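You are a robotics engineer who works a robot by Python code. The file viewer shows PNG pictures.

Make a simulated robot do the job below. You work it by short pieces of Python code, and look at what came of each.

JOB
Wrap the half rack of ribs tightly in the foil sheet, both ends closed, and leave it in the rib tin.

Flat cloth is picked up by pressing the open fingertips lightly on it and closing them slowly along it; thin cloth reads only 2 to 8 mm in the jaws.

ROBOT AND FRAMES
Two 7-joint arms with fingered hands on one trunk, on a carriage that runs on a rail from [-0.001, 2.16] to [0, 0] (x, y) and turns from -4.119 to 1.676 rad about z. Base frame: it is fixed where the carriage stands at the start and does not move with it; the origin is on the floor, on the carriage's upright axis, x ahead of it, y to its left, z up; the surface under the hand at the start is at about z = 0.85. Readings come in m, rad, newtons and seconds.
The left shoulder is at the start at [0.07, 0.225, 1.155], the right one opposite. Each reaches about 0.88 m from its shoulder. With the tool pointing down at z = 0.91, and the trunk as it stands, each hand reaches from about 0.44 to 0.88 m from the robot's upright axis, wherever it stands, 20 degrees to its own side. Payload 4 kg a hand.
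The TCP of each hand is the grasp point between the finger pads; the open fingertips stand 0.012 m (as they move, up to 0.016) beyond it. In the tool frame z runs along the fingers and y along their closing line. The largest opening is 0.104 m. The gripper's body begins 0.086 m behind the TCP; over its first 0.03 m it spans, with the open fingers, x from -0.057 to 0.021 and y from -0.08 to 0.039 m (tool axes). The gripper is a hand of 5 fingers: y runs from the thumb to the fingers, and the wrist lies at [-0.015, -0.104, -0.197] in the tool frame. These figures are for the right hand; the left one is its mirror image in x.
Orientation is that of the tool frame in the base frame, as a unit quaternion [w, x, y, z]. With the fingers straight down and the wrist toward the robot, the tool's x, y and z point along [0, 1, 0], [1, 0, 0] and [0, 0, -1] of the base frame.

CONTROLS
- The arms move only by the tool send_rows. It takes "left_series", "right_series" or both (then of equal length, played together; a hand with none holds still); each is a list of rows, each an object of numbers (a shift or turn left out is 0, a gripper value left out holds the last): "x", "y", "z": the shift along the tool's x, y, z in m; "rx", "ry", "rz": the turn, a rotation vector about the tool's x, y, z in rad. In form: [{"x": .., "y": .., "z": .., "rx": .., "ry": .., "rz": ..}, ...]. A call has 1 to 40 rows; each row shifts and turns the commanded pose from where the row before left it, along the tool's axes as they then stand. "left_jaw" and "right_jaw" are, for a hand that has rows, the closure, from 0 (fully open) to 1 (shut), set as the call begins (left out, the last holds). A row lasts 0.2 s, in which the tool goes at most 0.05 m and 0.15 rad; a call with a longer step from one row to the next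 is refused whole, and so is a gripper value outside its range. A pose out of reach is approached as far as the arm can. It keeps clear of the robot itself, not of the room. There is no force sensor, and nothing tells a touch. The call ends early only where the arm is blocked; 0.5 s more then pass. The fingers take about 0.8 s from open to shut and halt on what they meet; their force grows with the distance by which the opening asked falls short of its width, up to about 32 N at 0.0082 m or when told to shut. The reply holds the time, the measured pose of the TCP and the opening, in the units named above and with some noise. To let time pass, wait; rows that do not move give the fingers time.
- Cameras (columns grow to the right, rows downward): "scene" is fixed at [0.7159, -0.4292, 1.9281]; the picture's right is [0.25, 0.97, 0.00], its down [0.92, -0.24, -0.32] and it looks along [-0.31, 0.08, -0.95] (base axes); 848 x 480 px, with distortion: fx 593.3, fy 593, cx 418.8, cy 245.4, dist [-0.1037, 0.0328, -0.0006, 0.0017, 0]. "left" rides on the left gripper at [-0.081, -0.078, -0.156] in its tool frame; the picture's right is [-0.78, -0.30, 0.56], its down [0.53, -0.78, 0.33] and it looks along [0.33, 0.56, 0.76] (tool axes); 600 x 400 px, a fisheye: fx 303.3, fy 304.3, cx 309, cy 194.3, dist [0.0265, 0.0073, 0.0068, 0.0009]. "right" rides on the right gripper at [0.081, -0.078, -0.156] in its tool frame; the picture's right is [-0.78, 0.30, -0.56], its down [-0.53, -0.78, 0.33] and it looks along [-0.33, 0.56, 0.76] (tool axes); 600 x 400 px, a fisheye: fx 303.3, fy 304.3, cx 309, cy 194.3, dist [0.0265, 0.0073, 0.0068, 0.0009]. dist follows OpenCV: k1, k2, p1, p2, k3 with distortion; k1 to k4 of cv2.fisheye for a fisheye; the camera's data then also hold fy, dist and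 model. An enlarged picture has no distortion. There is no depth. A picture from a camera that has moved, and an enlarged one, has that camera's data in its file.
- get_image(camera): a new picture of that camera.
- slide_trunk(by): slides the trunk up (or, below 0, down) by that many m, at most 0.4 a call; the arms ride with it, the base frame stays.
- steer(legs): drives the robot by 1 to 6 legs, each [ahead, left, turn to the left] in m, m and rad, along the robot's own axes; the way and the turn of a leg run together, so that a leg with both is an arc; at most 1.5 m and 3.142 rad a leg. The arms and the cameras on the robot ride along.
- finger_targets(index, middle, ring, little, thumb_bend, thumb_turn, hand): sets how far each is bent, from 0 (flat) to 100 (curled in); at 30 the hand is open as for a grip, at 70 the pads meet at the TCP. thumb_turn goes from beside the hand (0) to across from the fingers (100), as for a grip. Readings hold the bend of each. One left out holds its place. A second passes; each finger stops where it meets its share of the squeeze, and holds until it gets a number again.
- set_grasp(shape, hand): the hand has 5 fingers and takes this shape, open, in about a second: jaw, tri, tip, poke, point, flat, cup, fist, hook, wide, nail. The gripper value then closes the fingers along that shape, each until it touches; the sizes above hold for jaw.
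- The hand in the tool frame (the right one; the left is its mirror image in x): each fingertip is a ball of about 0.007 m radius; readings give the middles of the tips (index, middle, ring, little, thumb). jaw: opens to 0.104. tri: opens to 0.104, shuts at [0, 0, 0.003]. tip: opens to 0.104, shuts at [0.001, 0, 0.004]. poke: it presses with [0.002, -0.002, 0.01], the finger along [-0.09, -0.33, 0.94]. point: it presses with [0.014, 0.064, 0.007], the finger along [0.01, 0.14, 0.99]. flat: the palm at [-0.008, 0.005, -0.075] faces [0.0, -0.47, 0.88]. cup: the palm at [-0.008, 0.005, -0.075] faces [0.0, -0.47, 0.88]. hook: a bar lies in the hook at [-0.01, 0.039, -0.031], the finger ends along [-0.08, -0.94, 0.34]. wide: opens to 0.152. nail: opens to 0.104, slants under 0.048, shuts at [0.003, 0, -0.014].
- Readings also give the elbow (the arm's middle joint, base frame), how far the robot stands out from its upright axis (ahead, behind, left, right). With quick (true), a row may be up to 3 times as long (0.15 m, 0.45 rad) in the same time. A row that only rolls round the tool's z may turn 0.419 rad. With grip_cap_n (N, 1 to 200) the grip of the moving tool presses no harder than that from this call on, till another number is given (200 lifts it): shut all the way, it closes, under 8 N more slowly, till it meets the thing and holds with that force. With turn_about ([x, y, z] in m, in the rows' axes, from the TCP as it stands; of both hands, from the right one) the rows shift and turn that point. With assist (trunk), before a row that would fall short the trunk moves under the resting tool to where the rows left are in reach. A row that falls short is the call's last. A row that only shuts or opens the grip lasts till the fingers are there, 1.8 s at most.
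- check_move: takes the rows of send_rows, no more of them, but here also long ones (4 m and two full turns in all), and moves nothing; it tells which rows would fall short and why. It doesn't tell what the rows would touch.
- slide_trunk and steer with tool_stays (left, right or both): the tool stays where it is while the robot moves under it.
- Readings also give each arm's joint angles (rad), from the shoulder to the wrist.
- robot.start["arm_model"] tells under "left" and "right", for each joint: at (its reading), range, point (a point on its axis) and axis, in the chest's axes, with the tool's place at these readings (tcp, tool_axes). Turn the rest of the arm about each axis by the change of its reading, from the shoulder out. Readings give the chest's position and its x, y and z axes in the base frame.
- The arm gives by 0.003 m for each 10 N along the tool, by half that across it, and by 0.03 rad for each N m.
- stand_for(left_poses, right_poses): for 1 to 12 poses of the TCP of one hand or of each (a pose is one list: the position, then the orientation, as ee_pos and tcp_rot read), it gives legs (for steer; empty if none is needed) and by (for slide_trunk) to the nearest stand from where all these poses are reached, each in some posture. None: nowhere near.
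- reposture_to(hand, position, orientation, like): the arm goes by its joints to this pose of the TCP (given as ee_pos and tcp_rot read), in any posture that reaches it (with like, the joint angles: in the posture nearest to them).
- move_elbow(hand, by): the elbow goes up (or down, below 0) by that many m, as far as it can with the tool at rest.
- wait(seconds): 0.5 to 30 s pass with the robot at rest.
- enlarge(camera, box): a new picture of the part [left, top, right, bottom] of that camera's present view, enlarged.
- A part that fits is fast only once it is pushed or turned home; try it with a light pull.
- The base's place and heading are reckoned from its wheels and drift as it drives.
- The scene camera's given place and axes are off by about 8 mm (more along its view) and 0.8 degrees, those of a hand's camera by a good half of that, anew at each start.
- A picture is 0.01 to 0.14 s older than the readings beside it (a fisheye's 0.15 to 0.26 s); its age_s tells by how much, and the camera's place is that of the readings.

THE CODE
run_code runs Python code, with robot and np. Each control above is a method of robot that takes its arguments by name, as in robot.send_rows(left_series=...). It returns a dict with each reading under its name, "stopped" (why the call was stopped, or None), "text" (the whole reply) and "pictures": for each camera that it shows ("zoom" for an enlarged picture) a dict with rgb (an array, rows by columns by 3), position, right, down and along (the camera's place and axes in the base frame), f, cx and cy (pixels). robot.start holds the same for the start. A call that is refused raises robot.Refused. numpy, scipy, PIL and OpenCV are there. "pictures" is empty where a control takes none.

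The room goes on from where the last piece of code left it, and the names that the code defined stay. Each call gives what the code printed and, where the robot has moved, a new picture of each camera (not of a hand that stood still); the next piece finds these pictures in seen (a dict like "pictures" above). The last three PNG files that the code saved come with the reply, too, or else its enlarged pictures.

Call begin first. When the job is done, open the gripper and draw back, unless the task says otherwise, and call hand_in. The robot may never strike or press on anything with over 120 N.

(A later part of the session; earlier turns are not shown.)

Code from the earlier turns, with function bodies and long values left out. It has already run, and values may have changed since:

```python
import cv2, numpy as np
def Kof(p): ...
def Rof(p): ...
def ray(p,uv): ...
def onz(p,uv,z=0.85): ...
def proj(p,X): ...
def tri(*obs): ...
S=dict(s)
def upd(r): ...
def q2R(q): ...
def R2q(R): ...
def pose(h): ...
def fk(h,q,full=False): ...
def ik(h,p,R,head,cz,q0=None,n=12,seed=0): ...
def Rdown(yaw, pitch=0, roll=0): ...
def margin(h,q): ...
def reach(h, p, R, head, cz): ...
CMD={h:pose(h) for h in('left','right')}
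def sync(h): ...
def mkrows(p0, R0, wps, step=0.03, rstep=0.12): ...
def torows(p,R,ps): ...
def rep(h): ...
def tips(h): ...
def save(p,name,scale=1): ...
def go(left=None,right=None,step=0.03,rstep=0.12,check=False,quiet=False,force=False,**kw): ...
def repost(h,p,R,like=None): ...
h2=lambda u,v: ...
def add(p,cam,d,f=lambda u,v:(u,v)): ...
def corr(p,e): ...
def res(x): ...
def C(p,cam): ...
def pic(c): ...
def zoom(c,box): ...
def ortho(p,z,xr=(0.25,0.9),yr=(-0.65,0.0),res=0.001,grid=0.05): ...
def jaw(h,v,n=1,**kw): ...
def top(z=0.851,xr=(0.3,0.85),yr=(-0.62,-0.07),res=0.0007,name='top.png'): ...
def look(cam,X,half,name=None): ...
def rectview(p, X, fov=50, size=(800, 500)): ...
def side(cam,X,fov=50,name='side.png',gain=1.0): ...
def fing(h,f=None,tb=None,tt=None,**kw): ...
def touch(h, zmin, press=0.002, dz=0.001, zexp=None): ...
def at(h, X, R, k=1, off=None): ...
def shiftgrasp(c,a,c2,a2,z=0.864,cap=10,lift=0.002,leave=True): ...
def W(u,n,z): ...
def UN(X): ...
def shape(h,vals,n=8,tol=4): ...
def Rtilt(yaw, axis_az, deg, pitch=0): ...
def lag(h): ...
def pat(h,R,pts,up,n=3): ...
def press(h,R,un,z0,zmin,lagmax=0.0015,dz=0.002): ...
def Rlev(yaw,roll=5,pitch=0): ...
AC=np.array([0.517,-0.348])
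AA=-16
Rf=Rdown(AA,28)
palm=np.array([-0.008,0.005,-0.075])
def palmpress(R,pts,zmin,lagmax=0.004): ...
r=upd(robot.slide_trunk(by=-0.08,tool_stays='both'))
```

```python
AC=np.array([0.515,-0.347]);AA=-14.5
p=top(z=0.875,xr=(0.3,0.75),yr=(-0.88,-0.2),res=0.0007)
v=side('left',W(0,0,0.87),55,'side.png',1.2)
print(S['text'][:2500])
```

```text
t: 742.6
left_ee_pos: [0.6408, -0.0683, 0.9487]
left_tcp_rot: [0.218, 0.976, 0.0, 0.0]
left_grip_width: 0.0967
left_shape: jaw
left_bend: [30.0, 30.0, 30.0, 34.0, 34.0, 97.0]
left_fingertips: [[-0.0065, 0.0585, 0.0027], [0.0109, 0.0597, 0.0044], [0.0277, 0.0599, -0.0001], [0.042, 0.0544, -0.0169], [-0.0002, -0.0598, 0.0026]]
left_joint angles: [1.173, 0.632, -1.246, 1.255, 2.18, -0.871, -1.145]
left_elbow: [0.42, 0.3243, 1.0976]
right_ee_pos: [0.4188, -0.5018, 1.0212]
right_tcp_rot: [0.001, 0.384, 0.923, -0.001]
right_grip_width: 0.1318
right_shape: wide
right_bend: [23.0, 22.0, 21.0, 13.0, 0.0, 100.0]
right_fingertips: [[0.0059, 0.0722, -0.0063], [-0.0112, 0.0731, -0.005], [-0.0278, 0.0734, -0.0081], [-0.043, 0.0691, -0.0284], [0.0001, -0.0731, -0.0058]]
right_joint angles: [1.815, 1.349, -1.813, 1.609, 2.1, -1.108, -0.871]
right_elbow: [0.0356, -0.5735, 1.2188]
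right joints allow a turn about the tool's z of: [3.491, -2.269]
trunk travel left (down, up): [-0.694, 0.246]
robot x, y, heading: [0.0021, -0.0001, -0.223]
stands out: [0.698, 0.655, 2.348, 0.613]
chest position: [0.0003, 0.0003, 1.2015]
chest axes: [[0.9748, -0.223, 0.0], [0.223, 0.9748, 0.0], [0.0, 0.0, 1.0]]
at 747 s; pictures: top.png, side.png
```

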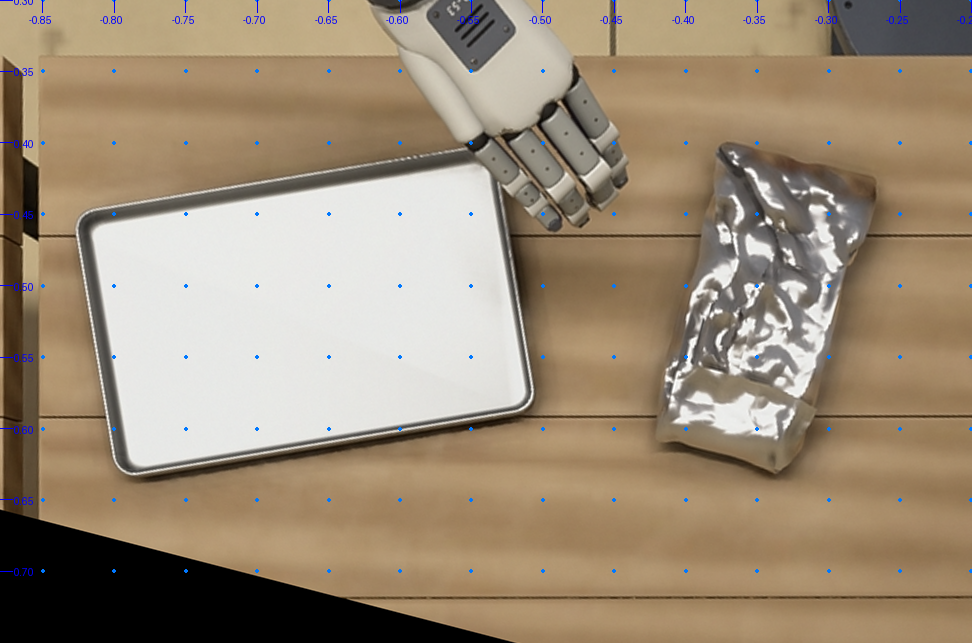

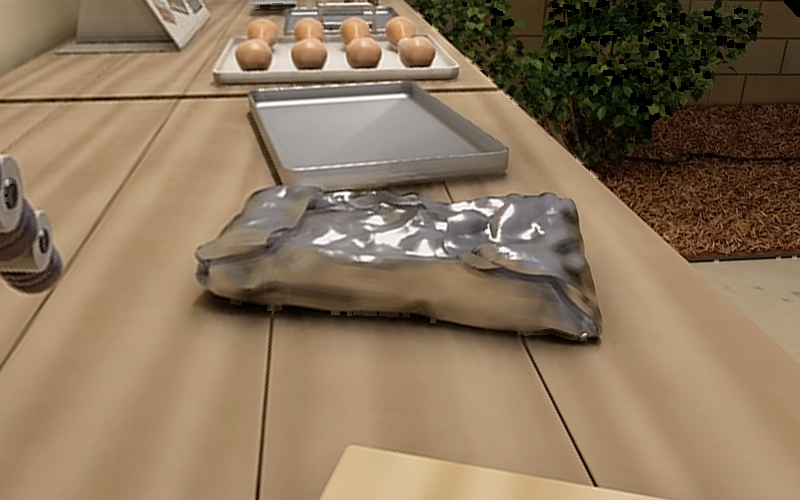

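```python
sync('right')
Rg=Rdown(AA+90); Rt=Rdown(9.4)
P0=W(-0.002,0,0.867)
T=np.array([0.518,-0.666,0.87])
path=[(W(-0.002,0,0.97),Rg),(W(-0.002,0,0.90),Rg),(P0,Rg),(P0+[0,0,0.06],Rg),(T+[0,0,0.06],Rt,12),(T,Rt),(T+[0,0,0.1],Rt)]
c=go(right=path,check=True)
```

```text
every row is in reach
right fingertips at the last pose, as now bent (base frame): [[0.588, -0.648, 0.975], [0.592, -0.665, 0.974], [0.595, -0.681, 0.977], [0.594, -0.697, 0.997], [0.446, -0.678, 0.975]]
at 749 s; pictures: scene
```

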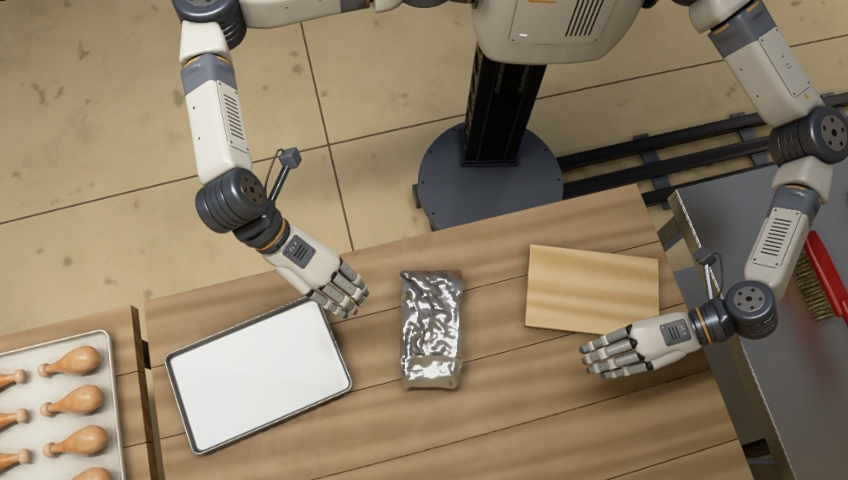

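```python
go(right=[(W(-0.002,0,0.97),Rg),(W(-0.002,0,0.905),Rg)])
print(np.round([UN(t) for t in tips('right')],3))
v=side('left',W(0,0,0.88),55,'side.png',1.2)
q=look('scene',W(0,0,0.88),90,'z.png')
```

```text
right pos [ 0.5131 -0.3464  0.9032] err mm [ 0.   0.1 -1.8] rot err [0.002 0.002 0.002] w 0.1318 q [ 1.53  0.83 -1.8   1.36  2.24 -1.04 -1.28] cz 1.1975
[[-0.008  0.072  0.91 ]
 [ 0.009  0.073  0.908]
 [ 0.026  0.074  0.911]
 [ 0.041  0.069  0.932]
 [-0.002 -0.073  0.909]]
at 755 s; pictures: scene, right, side.png, z.png
```

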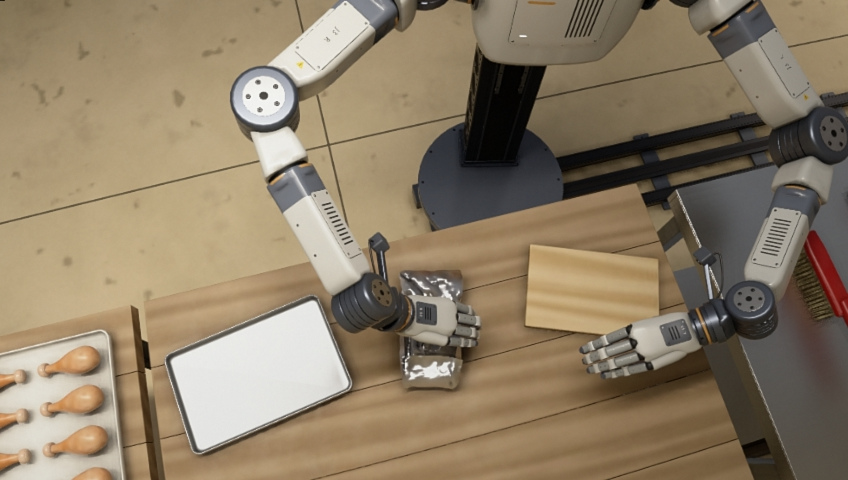

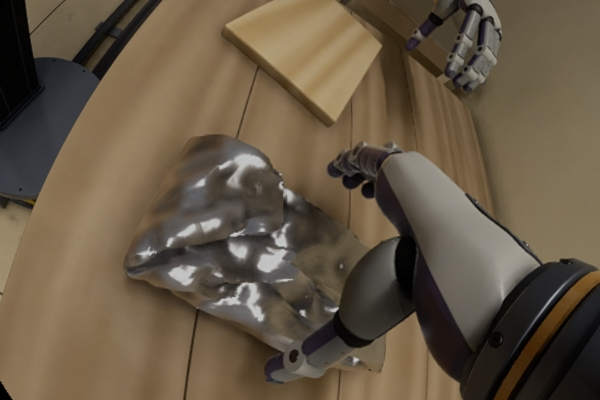

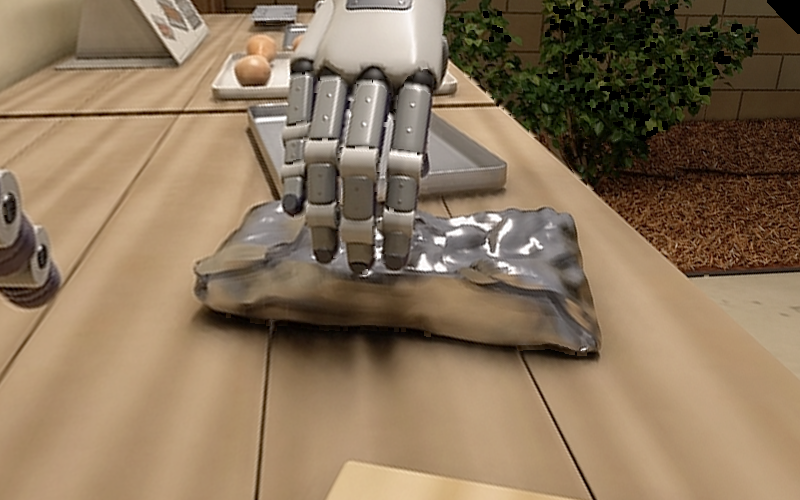

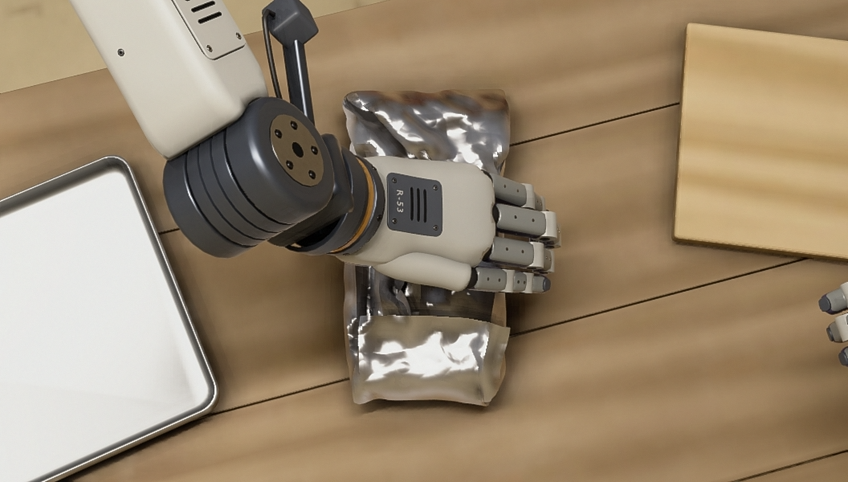

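```python
go(right=[(W(-0.002,0,0.868),Rg,3)])
r=jaw('right',1.0,4,grip_cap_n=18)
print(S['right_grip_width'],S['right_bend'],np.round([UN(t) for t in tips('right')],3))
go(right=[(W(-0.002,0,0.893),Rg,4)])
print(S['right_grip_width'],S['right_bend'])
v=side('left',W(0,0,0.88),55,'side.png',1.2)
```

```text
right pos [ 0.5134 -0.3444  0.8672] err mm [ 0.3  2.1 -0.8] rot err [0.    0.002 0.002] w 0.1318 q [ 1.45  0.82 -1.79  1.32  2.23 -1.   -1.33] cz 1.1975
0.0855 [40.0, 41.0, 43.0, 47.0, 34.0, 97.0] [[-0.009  0.048  0.863]
 [ 0.008  0.047  0.864]
 [ 0.025  0.045  0.868]
 [ 0.039  0.042  0.88 ]
 [-0.003 -0.056  0.866]]
right pos [ 0.5149 -0.3458  0.8925] err mm [ 1.8  0.7 -0.5] rot err [0.    0.    0.004] w 0.0854 q [ 1.52  0.83 -1.81  1.34  2.24 -1.02 -1.3 ] cz 1.1977
0.0854 [35.0, 55.0, 56.0, 48.0, 33.0, 97.0]
at 762 s; pictures: scene, right, side.png
```

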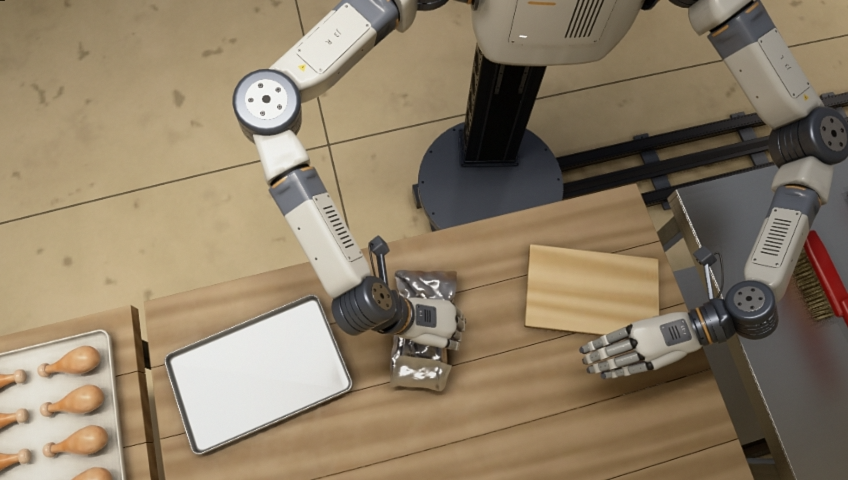

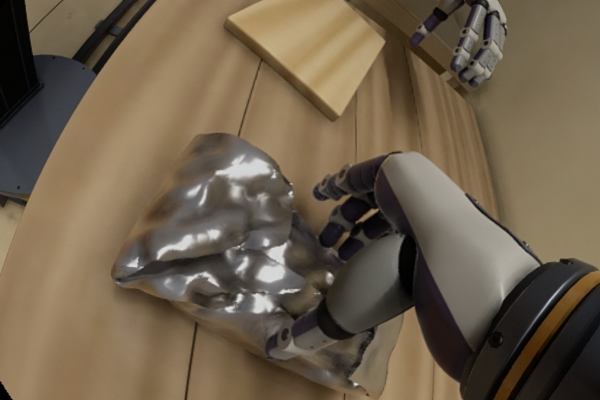

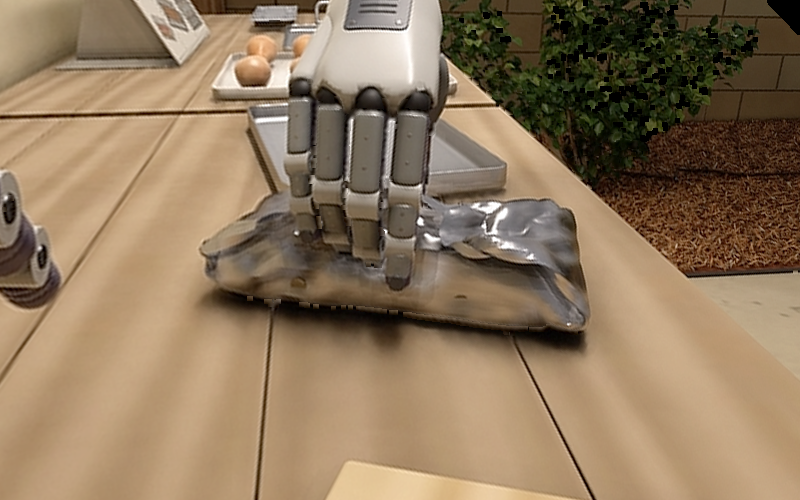

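```python
print(np.round([UN(t) for t in tips('right')],3))
print(S['right_fingertips'])
q=look('scene',W(0,0,0.88),70,'z.png')
v=side('right',W(0,0,0.87),70,'side_r.png',1.4)
```

```text
[[-0.006  0.055  0.888]
 [ 0.01   0.027  0.889]
 [ 0.028  0.026  0.891]
 [ 0.042  0.04   0.905]
 [-0.    -0.058  0.892]]
[[0.0055, 0.0535, 0.0042], [-0.0105, 0.0262, 0.0037], [-0.0283, 0.0247, 0.0018], [-0.0424, 0.0391, -0.0123], [0.0002, -0.0594, 0.001]]
at 765 s; pictures: z.png, side_r.png
```

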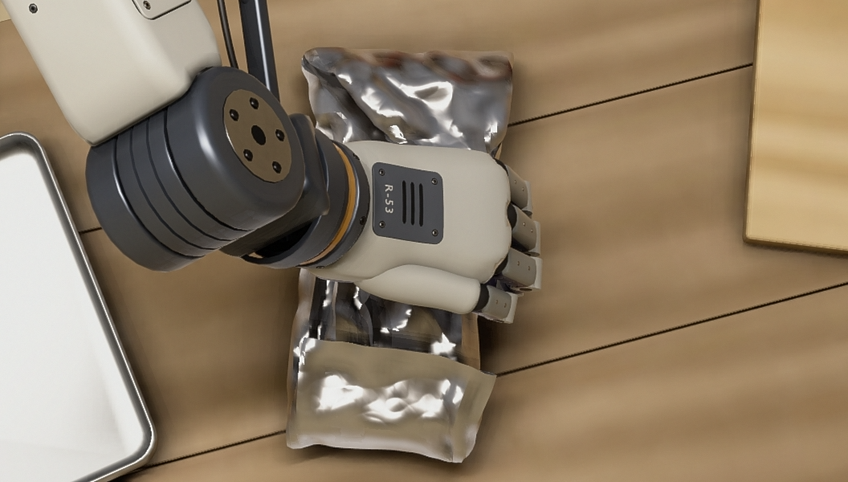

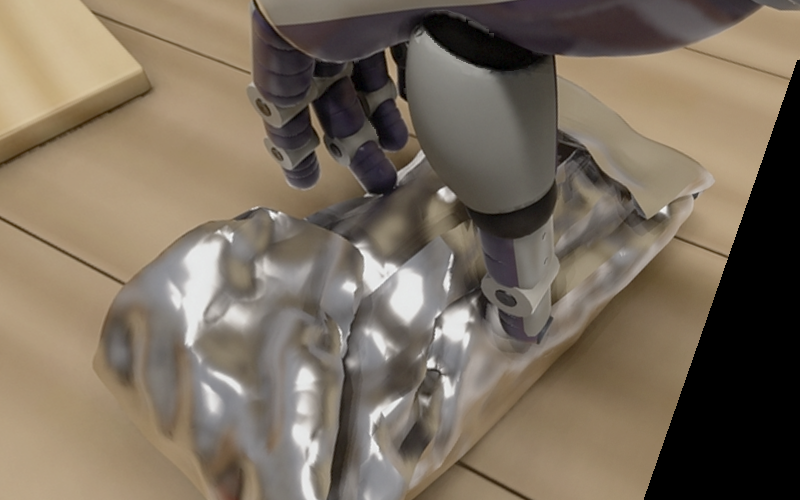

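```python
go(right=[(W(-0.002,0,0.903),Rg,2)],quiet=True)
jaw('right',0.14,3,grip_cap_n=200)
print(S['right_grip_width'],S['right_bend'])
go(right=[(W(-0.002,0,0.97),Rg),(W(-0.07,-0.12,1.0),Rg)])
p=top(z=0.875,xr=(0.35,0.7),yr=(-0.55,-0.2),res=0.0005)
v=side('left',W(0,0,0.87),50,'side.png',1.2)
v=side('right',W(0,0,0.87),60,'side_r.png',1.4)
```

```text
0.1303 [22.0, 23.0, 21.0, 14.0, 0.0, 100.0]
right pos [ 0.4189 -0.4461  0.9995] err mm [ 1.7 -0.4 -0.5] rot err [ 0.002 -0.     0.004] w 0.1303 q [ 1.72  1.2  -1.78  1.54  2.25 -1.3  -1.32] cz 1.1993
at 773 s; pictures: scene, right, top.png, side.png, side_r.png
```

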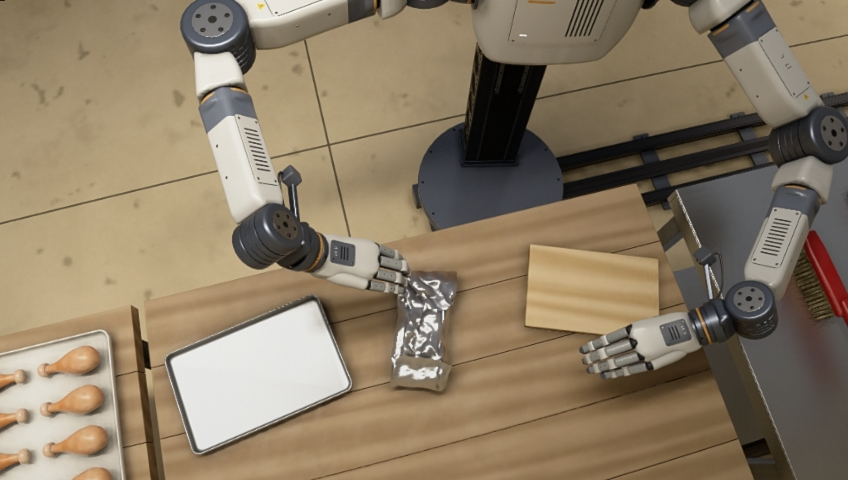

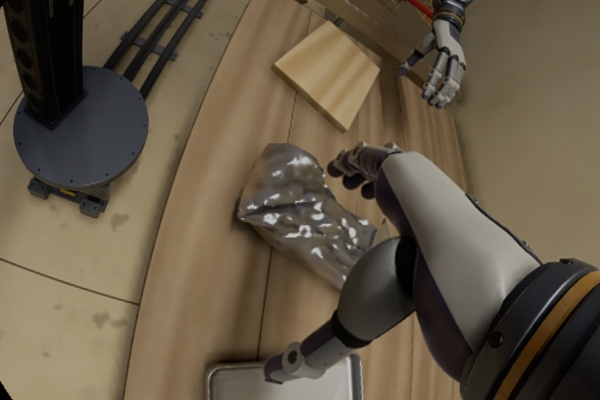

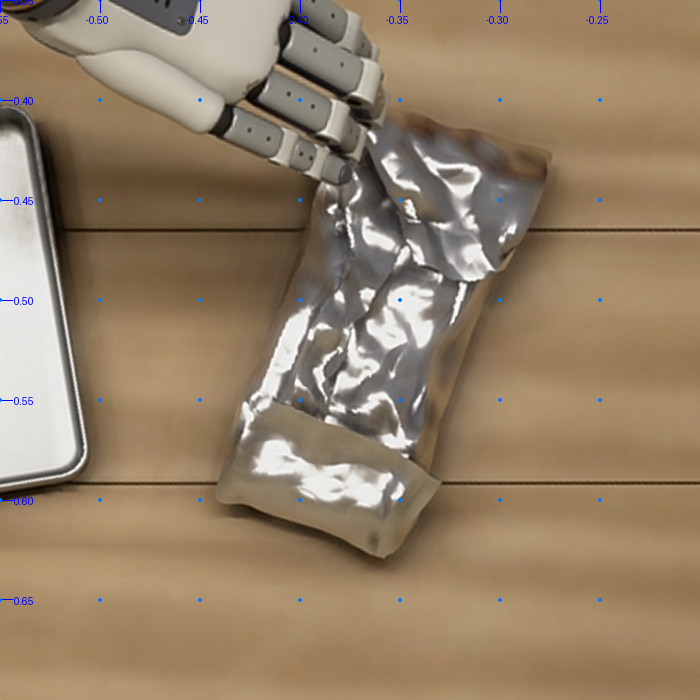

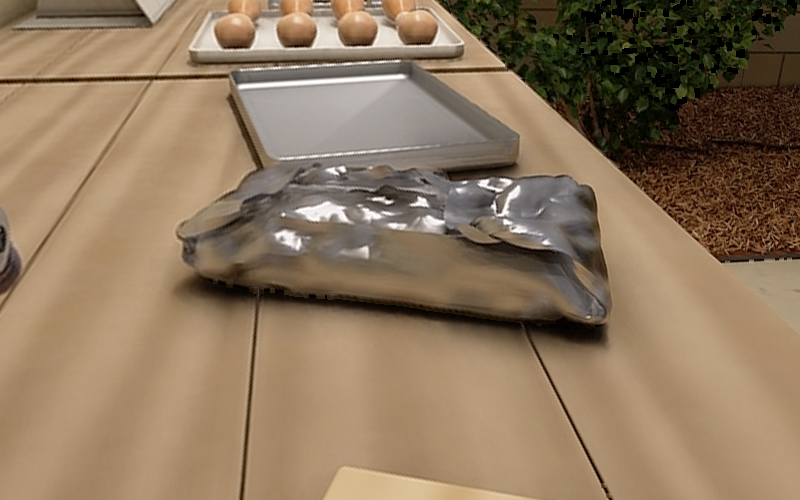

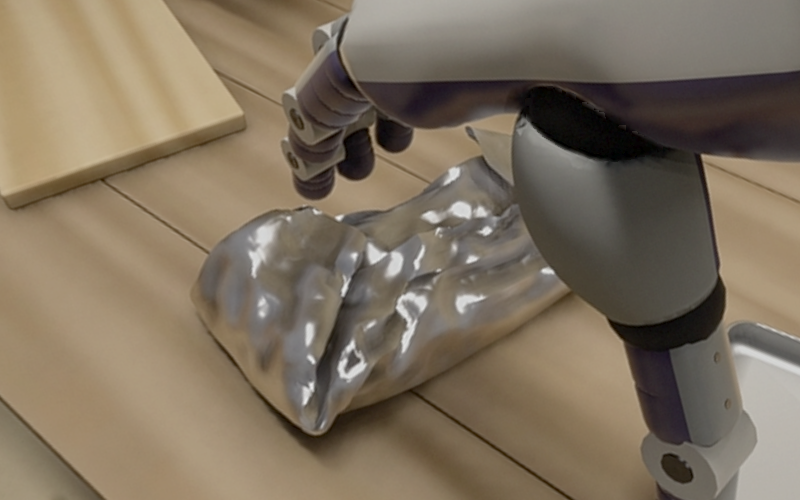

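```python
import os,glob,time
fs=sorted(glob.glob('*.png'),key=os.path.getmtime); print(os.getcwd(),fs)
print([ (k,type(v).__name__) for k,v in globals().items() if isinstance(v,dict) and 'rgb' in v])
st=robot.start['pictures']; print(st.keys())
from PIL import Image
for k in st: Image.fromarray(st[k]['rgb']).save('st_%s.png'%k)
```

```text
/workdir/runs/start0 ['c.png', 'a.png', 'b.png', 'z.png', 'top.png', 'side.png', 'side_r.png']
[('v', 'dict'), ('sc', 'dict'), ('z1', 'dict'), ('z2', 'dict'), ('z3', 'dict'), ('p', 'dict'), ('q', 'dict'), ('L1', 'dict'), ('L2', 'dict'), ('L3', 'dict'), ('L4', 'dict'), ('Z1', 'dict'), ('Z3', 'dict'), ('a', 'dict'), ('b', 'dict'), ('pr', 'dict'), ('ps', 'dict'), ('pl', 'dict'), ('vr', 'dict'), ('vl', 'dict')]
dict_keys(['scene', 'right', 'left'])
at 773 s; pictures: st_scene.png, st_right.png, st_left.png
```

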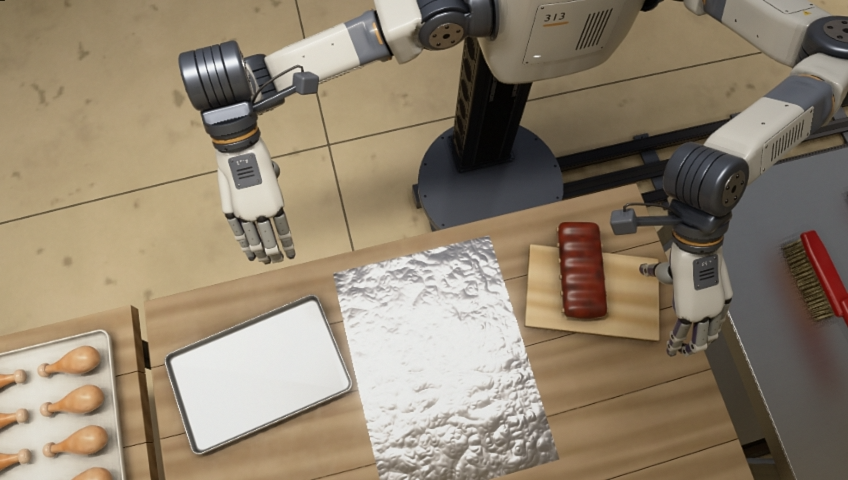

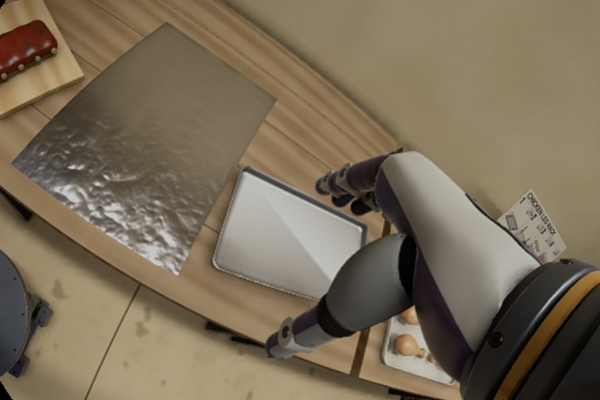

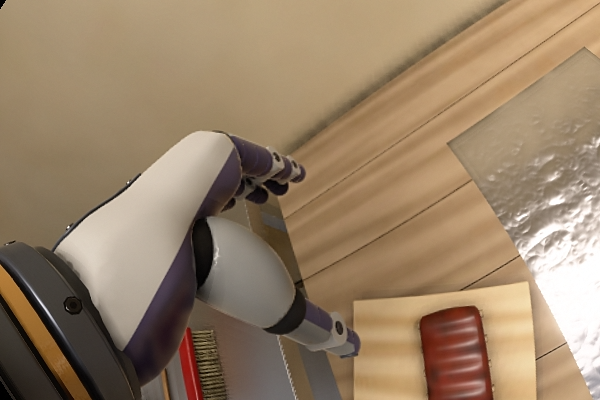

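```python
ims=[]
for k in ['z1','z2','z3','L1','L2','L3','L4','Z1','Z3']:
    im=globals()[k]['rgb']; print(k,im.shape); ims.append(cv2.resize(im,(500,330)))
M=np.vstack([np.hstack(ims[i:i+3]) for i in (0,3,6)])
Image.fromarray(M).save('m.png')
im=st['right']['rgb'][0:140,0:140]; Image.fromarray(cv2.resize(im,(700,700),interpolation=cv2.INTER_CUBIC)).save('r.png')
```

```text
z1 (482, 848, 3)
z2 (482, 848, 3)
z3 (482, 848, 3)
L1 (400, 600, 3)
L2 (400, 600, 3)
L3 (400, 600, 3)
L4 (400, 600, 3)
Z1 (482, 848, 3)
Z3 (482, 848, 3)
at 773 s; pictures: m.png, r.png
```

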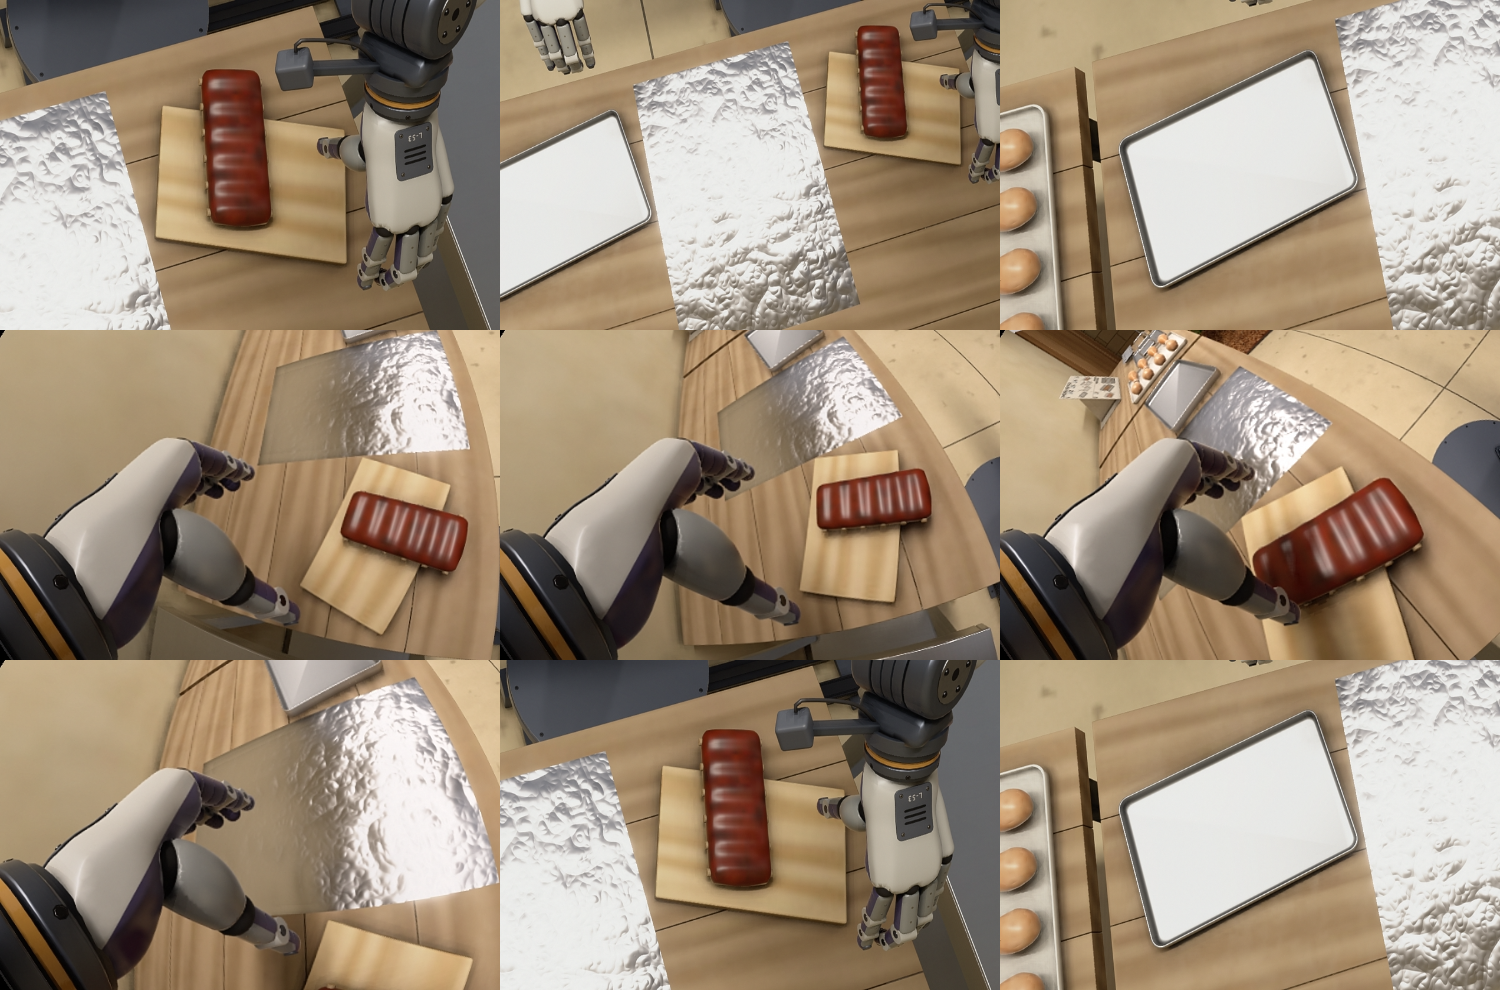

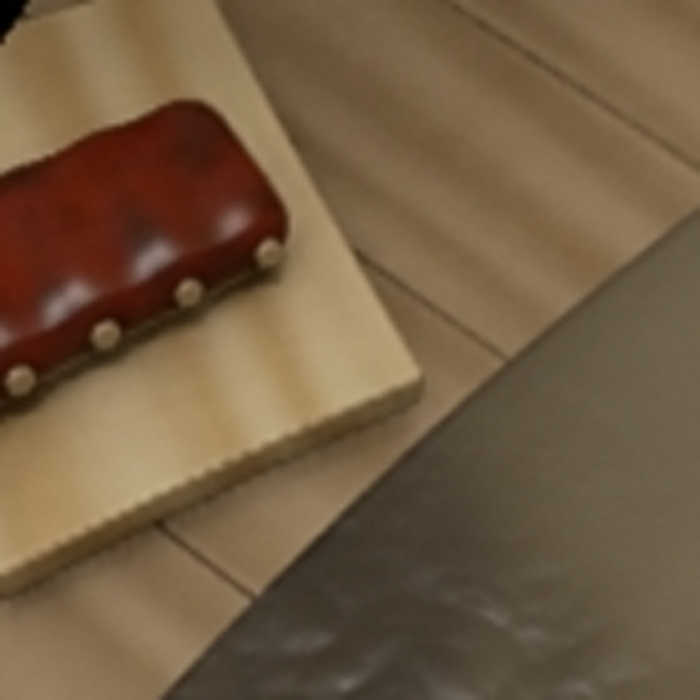

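```python
AC=np.array([0.514,-0.361]);AA=-19.4
for ro in (5,-5):
    R_=Rdown(AA+90,2,ro); print(ro,[round((R_@np.array(t))[2],4) for t in [[0.006,0.047,0.0042],[-0.011,0.047,0.0035],[-0.028,0.045,0],[-0.042,0.042,-0.012],[0,-0.056,0.001]]])
```

```text
5 [np.float64(-0.002), np.float64(-0.0028), np.float64(-0.0009), np.float64(0.0098), np.float64(-0.0029)]
-5 [np.float64(-0.0031), np.float64(-0.0009), np.float64(0.004), np.float64(0.0171), np.float64(-0.0029)]
at 773 s; pictures: none, as the robot has not moved
```

```python
Rg=Rdown(AA+90,2,5)
jaw('right',0.2,2)
go(right=[(W(-0.002,0.002,0.97),Rg),(W(-0.002,0.002,0.90),Rg),(W(-0.002,0.002,0.862),Rg,4)])
print(S['right_grip_width'],S['right_bend'],np.round([UN(t) for t in tips('right')],4))
v=side('left',W(0,0,0.87),45,'side.png',1.2)
v=side('right',W(0,0,0.87),70,'side_r.png',1.4)
```

```text
right pos [ 0.5143 -0.3578  0.8604] err mm [ 1.5  0.6 -1.6] rot err [-0.001  0.002  0.005] w 0.1204 q [ 1.43  0.8  -1.8   1.22  2.32 -1.04 -1.32] cz 1.1987
0.1204 [26.0, 25.0, 24.0, 18.0, 2.0, 98.0] [[-0.0065  0.0696  0.8655]
 [ 0.0099  0.07    0.8619]
 [ 0.0273  0.0722  0.8651]
 [ 0.0437  0.0689  0.8837]
 [ 0.0003 -0.0658  0.861 ]]
at 781 s; pictures: scene, right, side.png, side_r.png
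```

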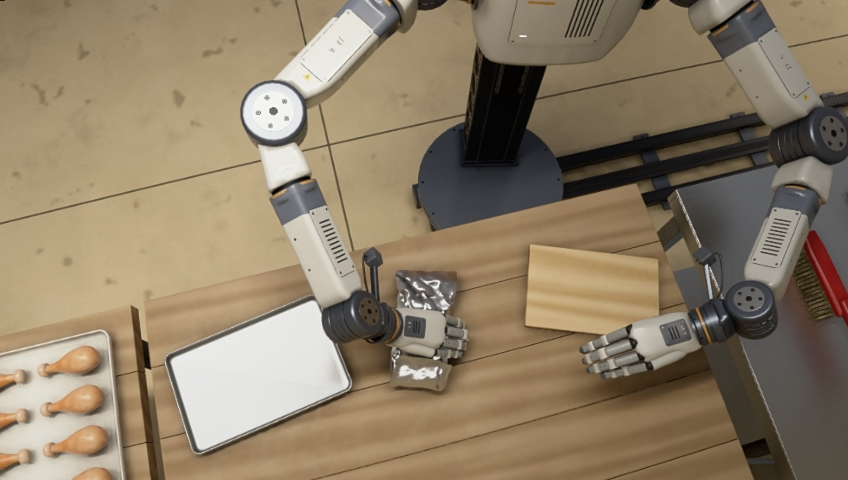

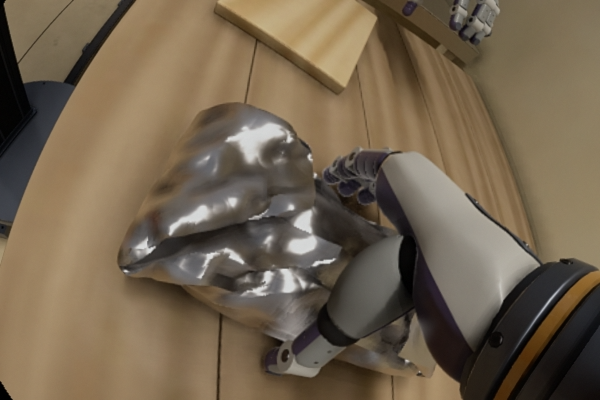

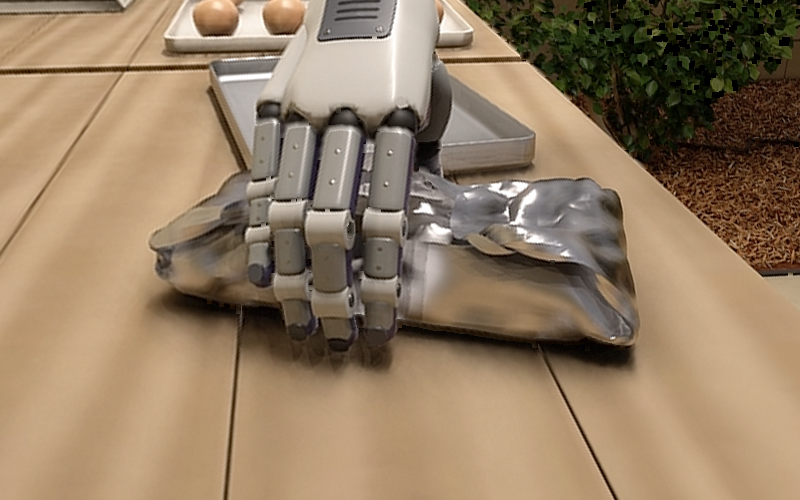

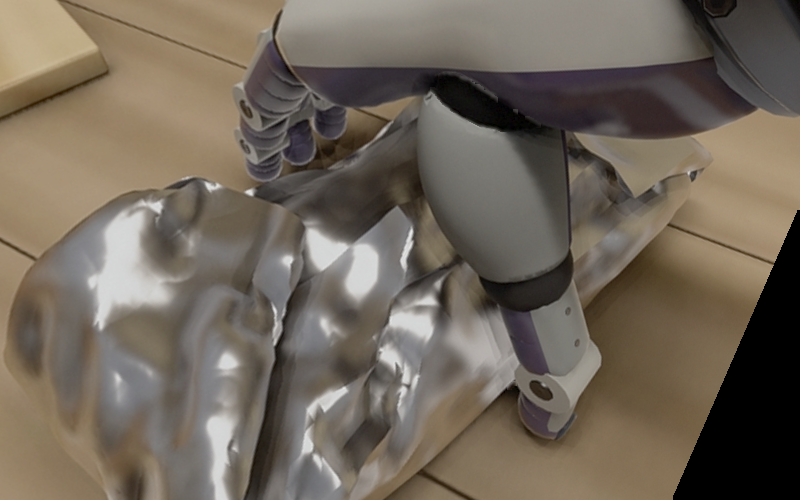

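```python
def gripview(name='g.png',x0=0.003,res=0.0003,h='right'):
    p=pic(h); P,R=pose(h)
    ns=np.arange(-0.11,0.11,res); zs=np.arange(0.11,-0.03,-res)
    yh=R[:,1].copy(); yh[2]=0; yh/=np.linalg.norm(yh); O=P+R[:,0]*x0
    N,Z=np.meshgrid(ns,zs)
    X=O+N[...,None]*yh+Z[...,None]*np.array([0,0,1.])
    uv=proj(p,X.reshape(-1,3)).reshape(N.shape+(2,)).astype(np.float32)
    im=cv2.remap(p['rgb'],uv[...,0],uv[...,1],cv2.INTER_CUBIC)
    im=np.clip(255*(im/255.)**(1/1.5),0,255).astype(np.uint8).copy()
    for n in np.arange(-0.1,0.101,0.02):
        for z in np.arange(-0.02,0.101,0.02):
            cv2.circle(im,(int((n+0.11)/res),int((0.11-z)/res)),2,(0,255,255),-1)
    for t in tips(h):
        d=t-O; cv2.circle(im,(int((d@yh+0.11)/res),int((0.11-d[2])/res)),int(0.007/res),(255,0,0),1)
    Image.fromarray(im).save(name)
gripview()
```

```text
at 783 s; pictures: g.png
```

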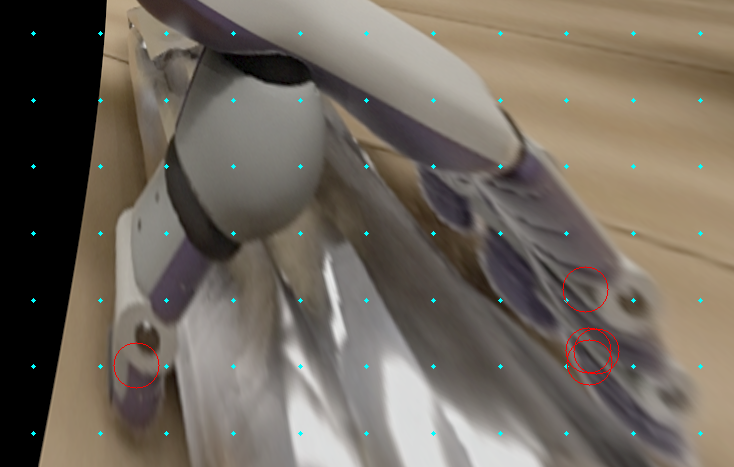

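```python
def st_():
    p,R=pose('right'); print('w',S['right_grip_width'],S['right_bend'],'err',np.round((p-CMD['right'][0])*1000,1),np.round([UN(t)[1:] for t in tips('right')],4).tolist())
r=jaw('right',1.0,4,grip_cap_n=28); st_()
for z in (0.866,0.870,0.876):
    go(right=[(W(-0.002,0.002,z),Rg,2)],quiet=True); st_()
v=side('left',W(0,0,0.87),45,'side.png',1.2)
v=side('right',W(0,0,0.87),70,'side_r.png',1.4)
```

```text
w 0.0964 [32.0, 41.0, 42.0, 43.0, 33.0, 97.0] err [0.3 2.1 0.1] [[0.0584, 0.8608], [0.0496, 0.8579], [0.0494, 0.8619], [0.0486, 0.8741], [-0.0576, 0.8586]]
w 0.0889 [34.0, 42.0, 43.0, 43.0, 35.0, 98.0] err [-0.5  0.5  0.3] [[0.0524, 0.8637], [0.0455, 0.8633], [0.0458, 0.8649], [0.0468, 0.8769], [-0.0547, 0.8629]]
w 0.0956 [36.0, 43.0, 44.0, 45.0, 34.0, 98.0] err [-1.   0.  -1.3] [[0.049, 0.8649], [0.0432, 0.8645], [0.0442, 0.8678], [0.0435, 0.8777], [-0.0553, 0.8655]]
w 0.0959 [36.0, 43.0, 44.0, 45.0, 34.0, 98.0] err [ 0.2  0.  -0.3] [[0.0494, 0.872], [0.0446, 0.8712], [0.0446, 0.8749], [0.044, 0.8849], [-0.0536, 0.8722]]
at 791 s; pictures: scene, right, side.png, side_r.png
```

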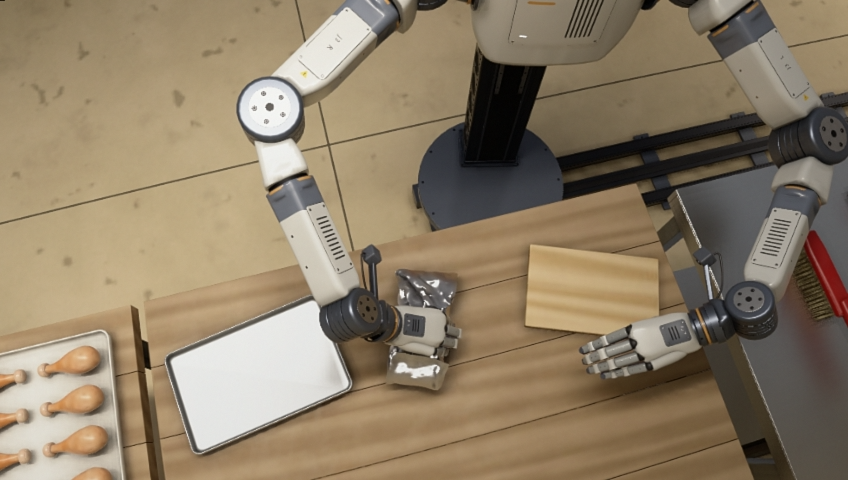

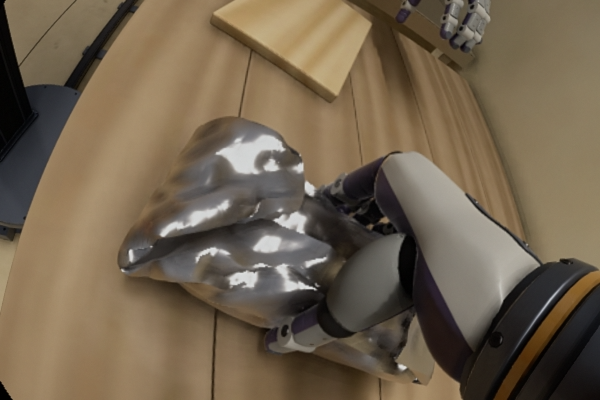

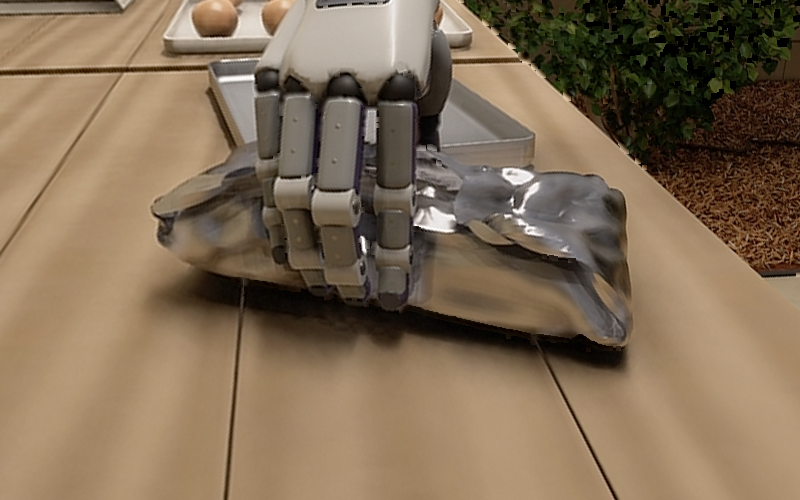

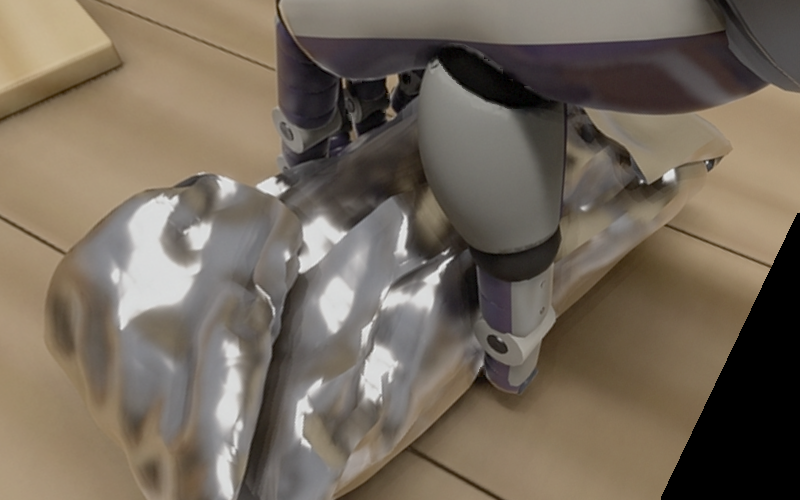

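```python
go(right=[(W(-0.002,0.002,0.896),Rg,5)],quiet=True); st_()
v=side('left',W(0,0,0.87),45,'side.png',1.2)
st_()
```

```text
w 0.0958 [37.0, 42.0, 44.0, 45.0, 34.0, 98.0] err [ 0.4 -0.6  0.4] [[0.0476, 0.8929], [0.0453, 0.8917], [0.0441, 0.8956], [0.0435, 0.9056], [-0.0541, 0.8929]]
w 0.0958 [37.0, 42.0, 44.0, 45.0, 34.0, 98.0] err [ 0.4 -0.6  0.4] [[0.0476, 0.8929], [0.0453, 0.8917], [0.0441, 0.8956], [0.0435, 0.9056], [-0.0541, 0.8929]]
at 795 s; pictures: scene, right, side.png
```

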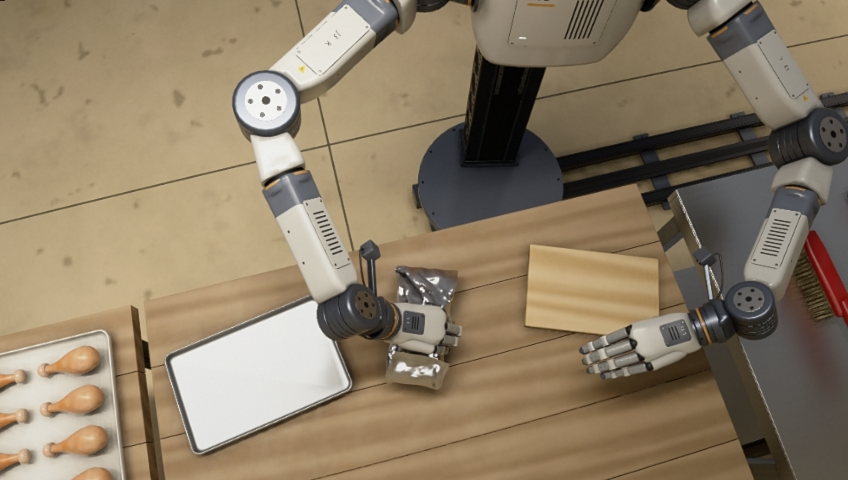

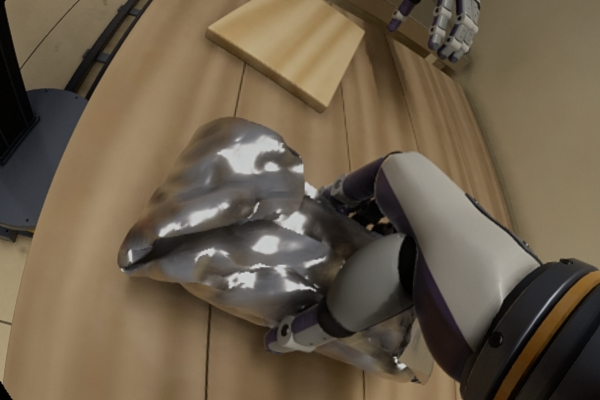

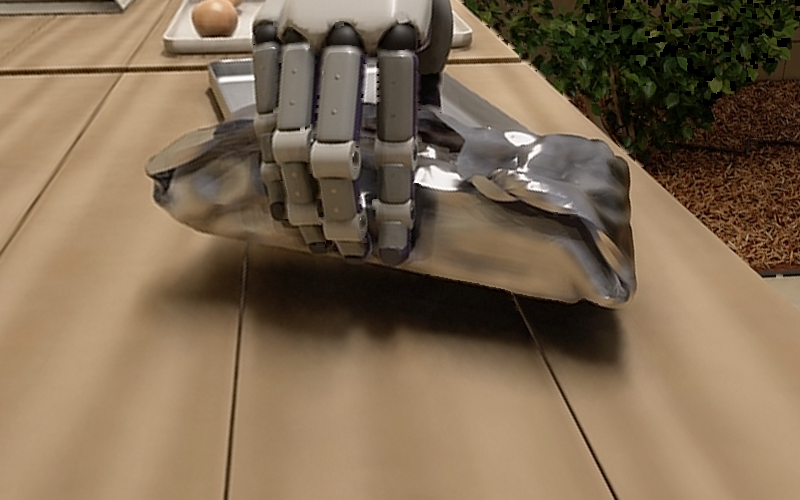

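```python
Rt=Rdown(11.8,2,9); Rg2=Rdown(AA+90,2,9)
yh=np.array([np.cos(np.radians(9.4)),np.sin(np.radians(9.4)),0])
T=np.array([0.518,-0.666,0.0])+0.0*yh
path=[(W(-0.002,0.002,0.922),Rg2,4),(T+[0,0,0.922],Rt,16),(T+[0,0,0.90],Rt,3)]
go(right=path); st_()
q=look('scene',[0.518,-0.666,0.87],110,'z.png')
```

```text
right pos [ 0.5189 -0.6656  0.8986] err mm [ 0.9  0.4 -1.4] rot err [-0.004  0.001 -0.001] w 0.0889 q [ 1.4   0.9  -1.7   0.51  2.43 -1.06 -1.04] cz 1.1953
w 0.0889 [39.0, 41.0, 41.0, 45.0, 33.0, 97.0] err [ 0.9  0.4 -1.4] [[-0.2564, 0.8956], [-0.2715, 0.8939], [-0.2855, 0.8961], [-0.3024, 0.9053], [-0.3098, 0.8944]]
at 802 s; pictures: scene, right, z.png
```

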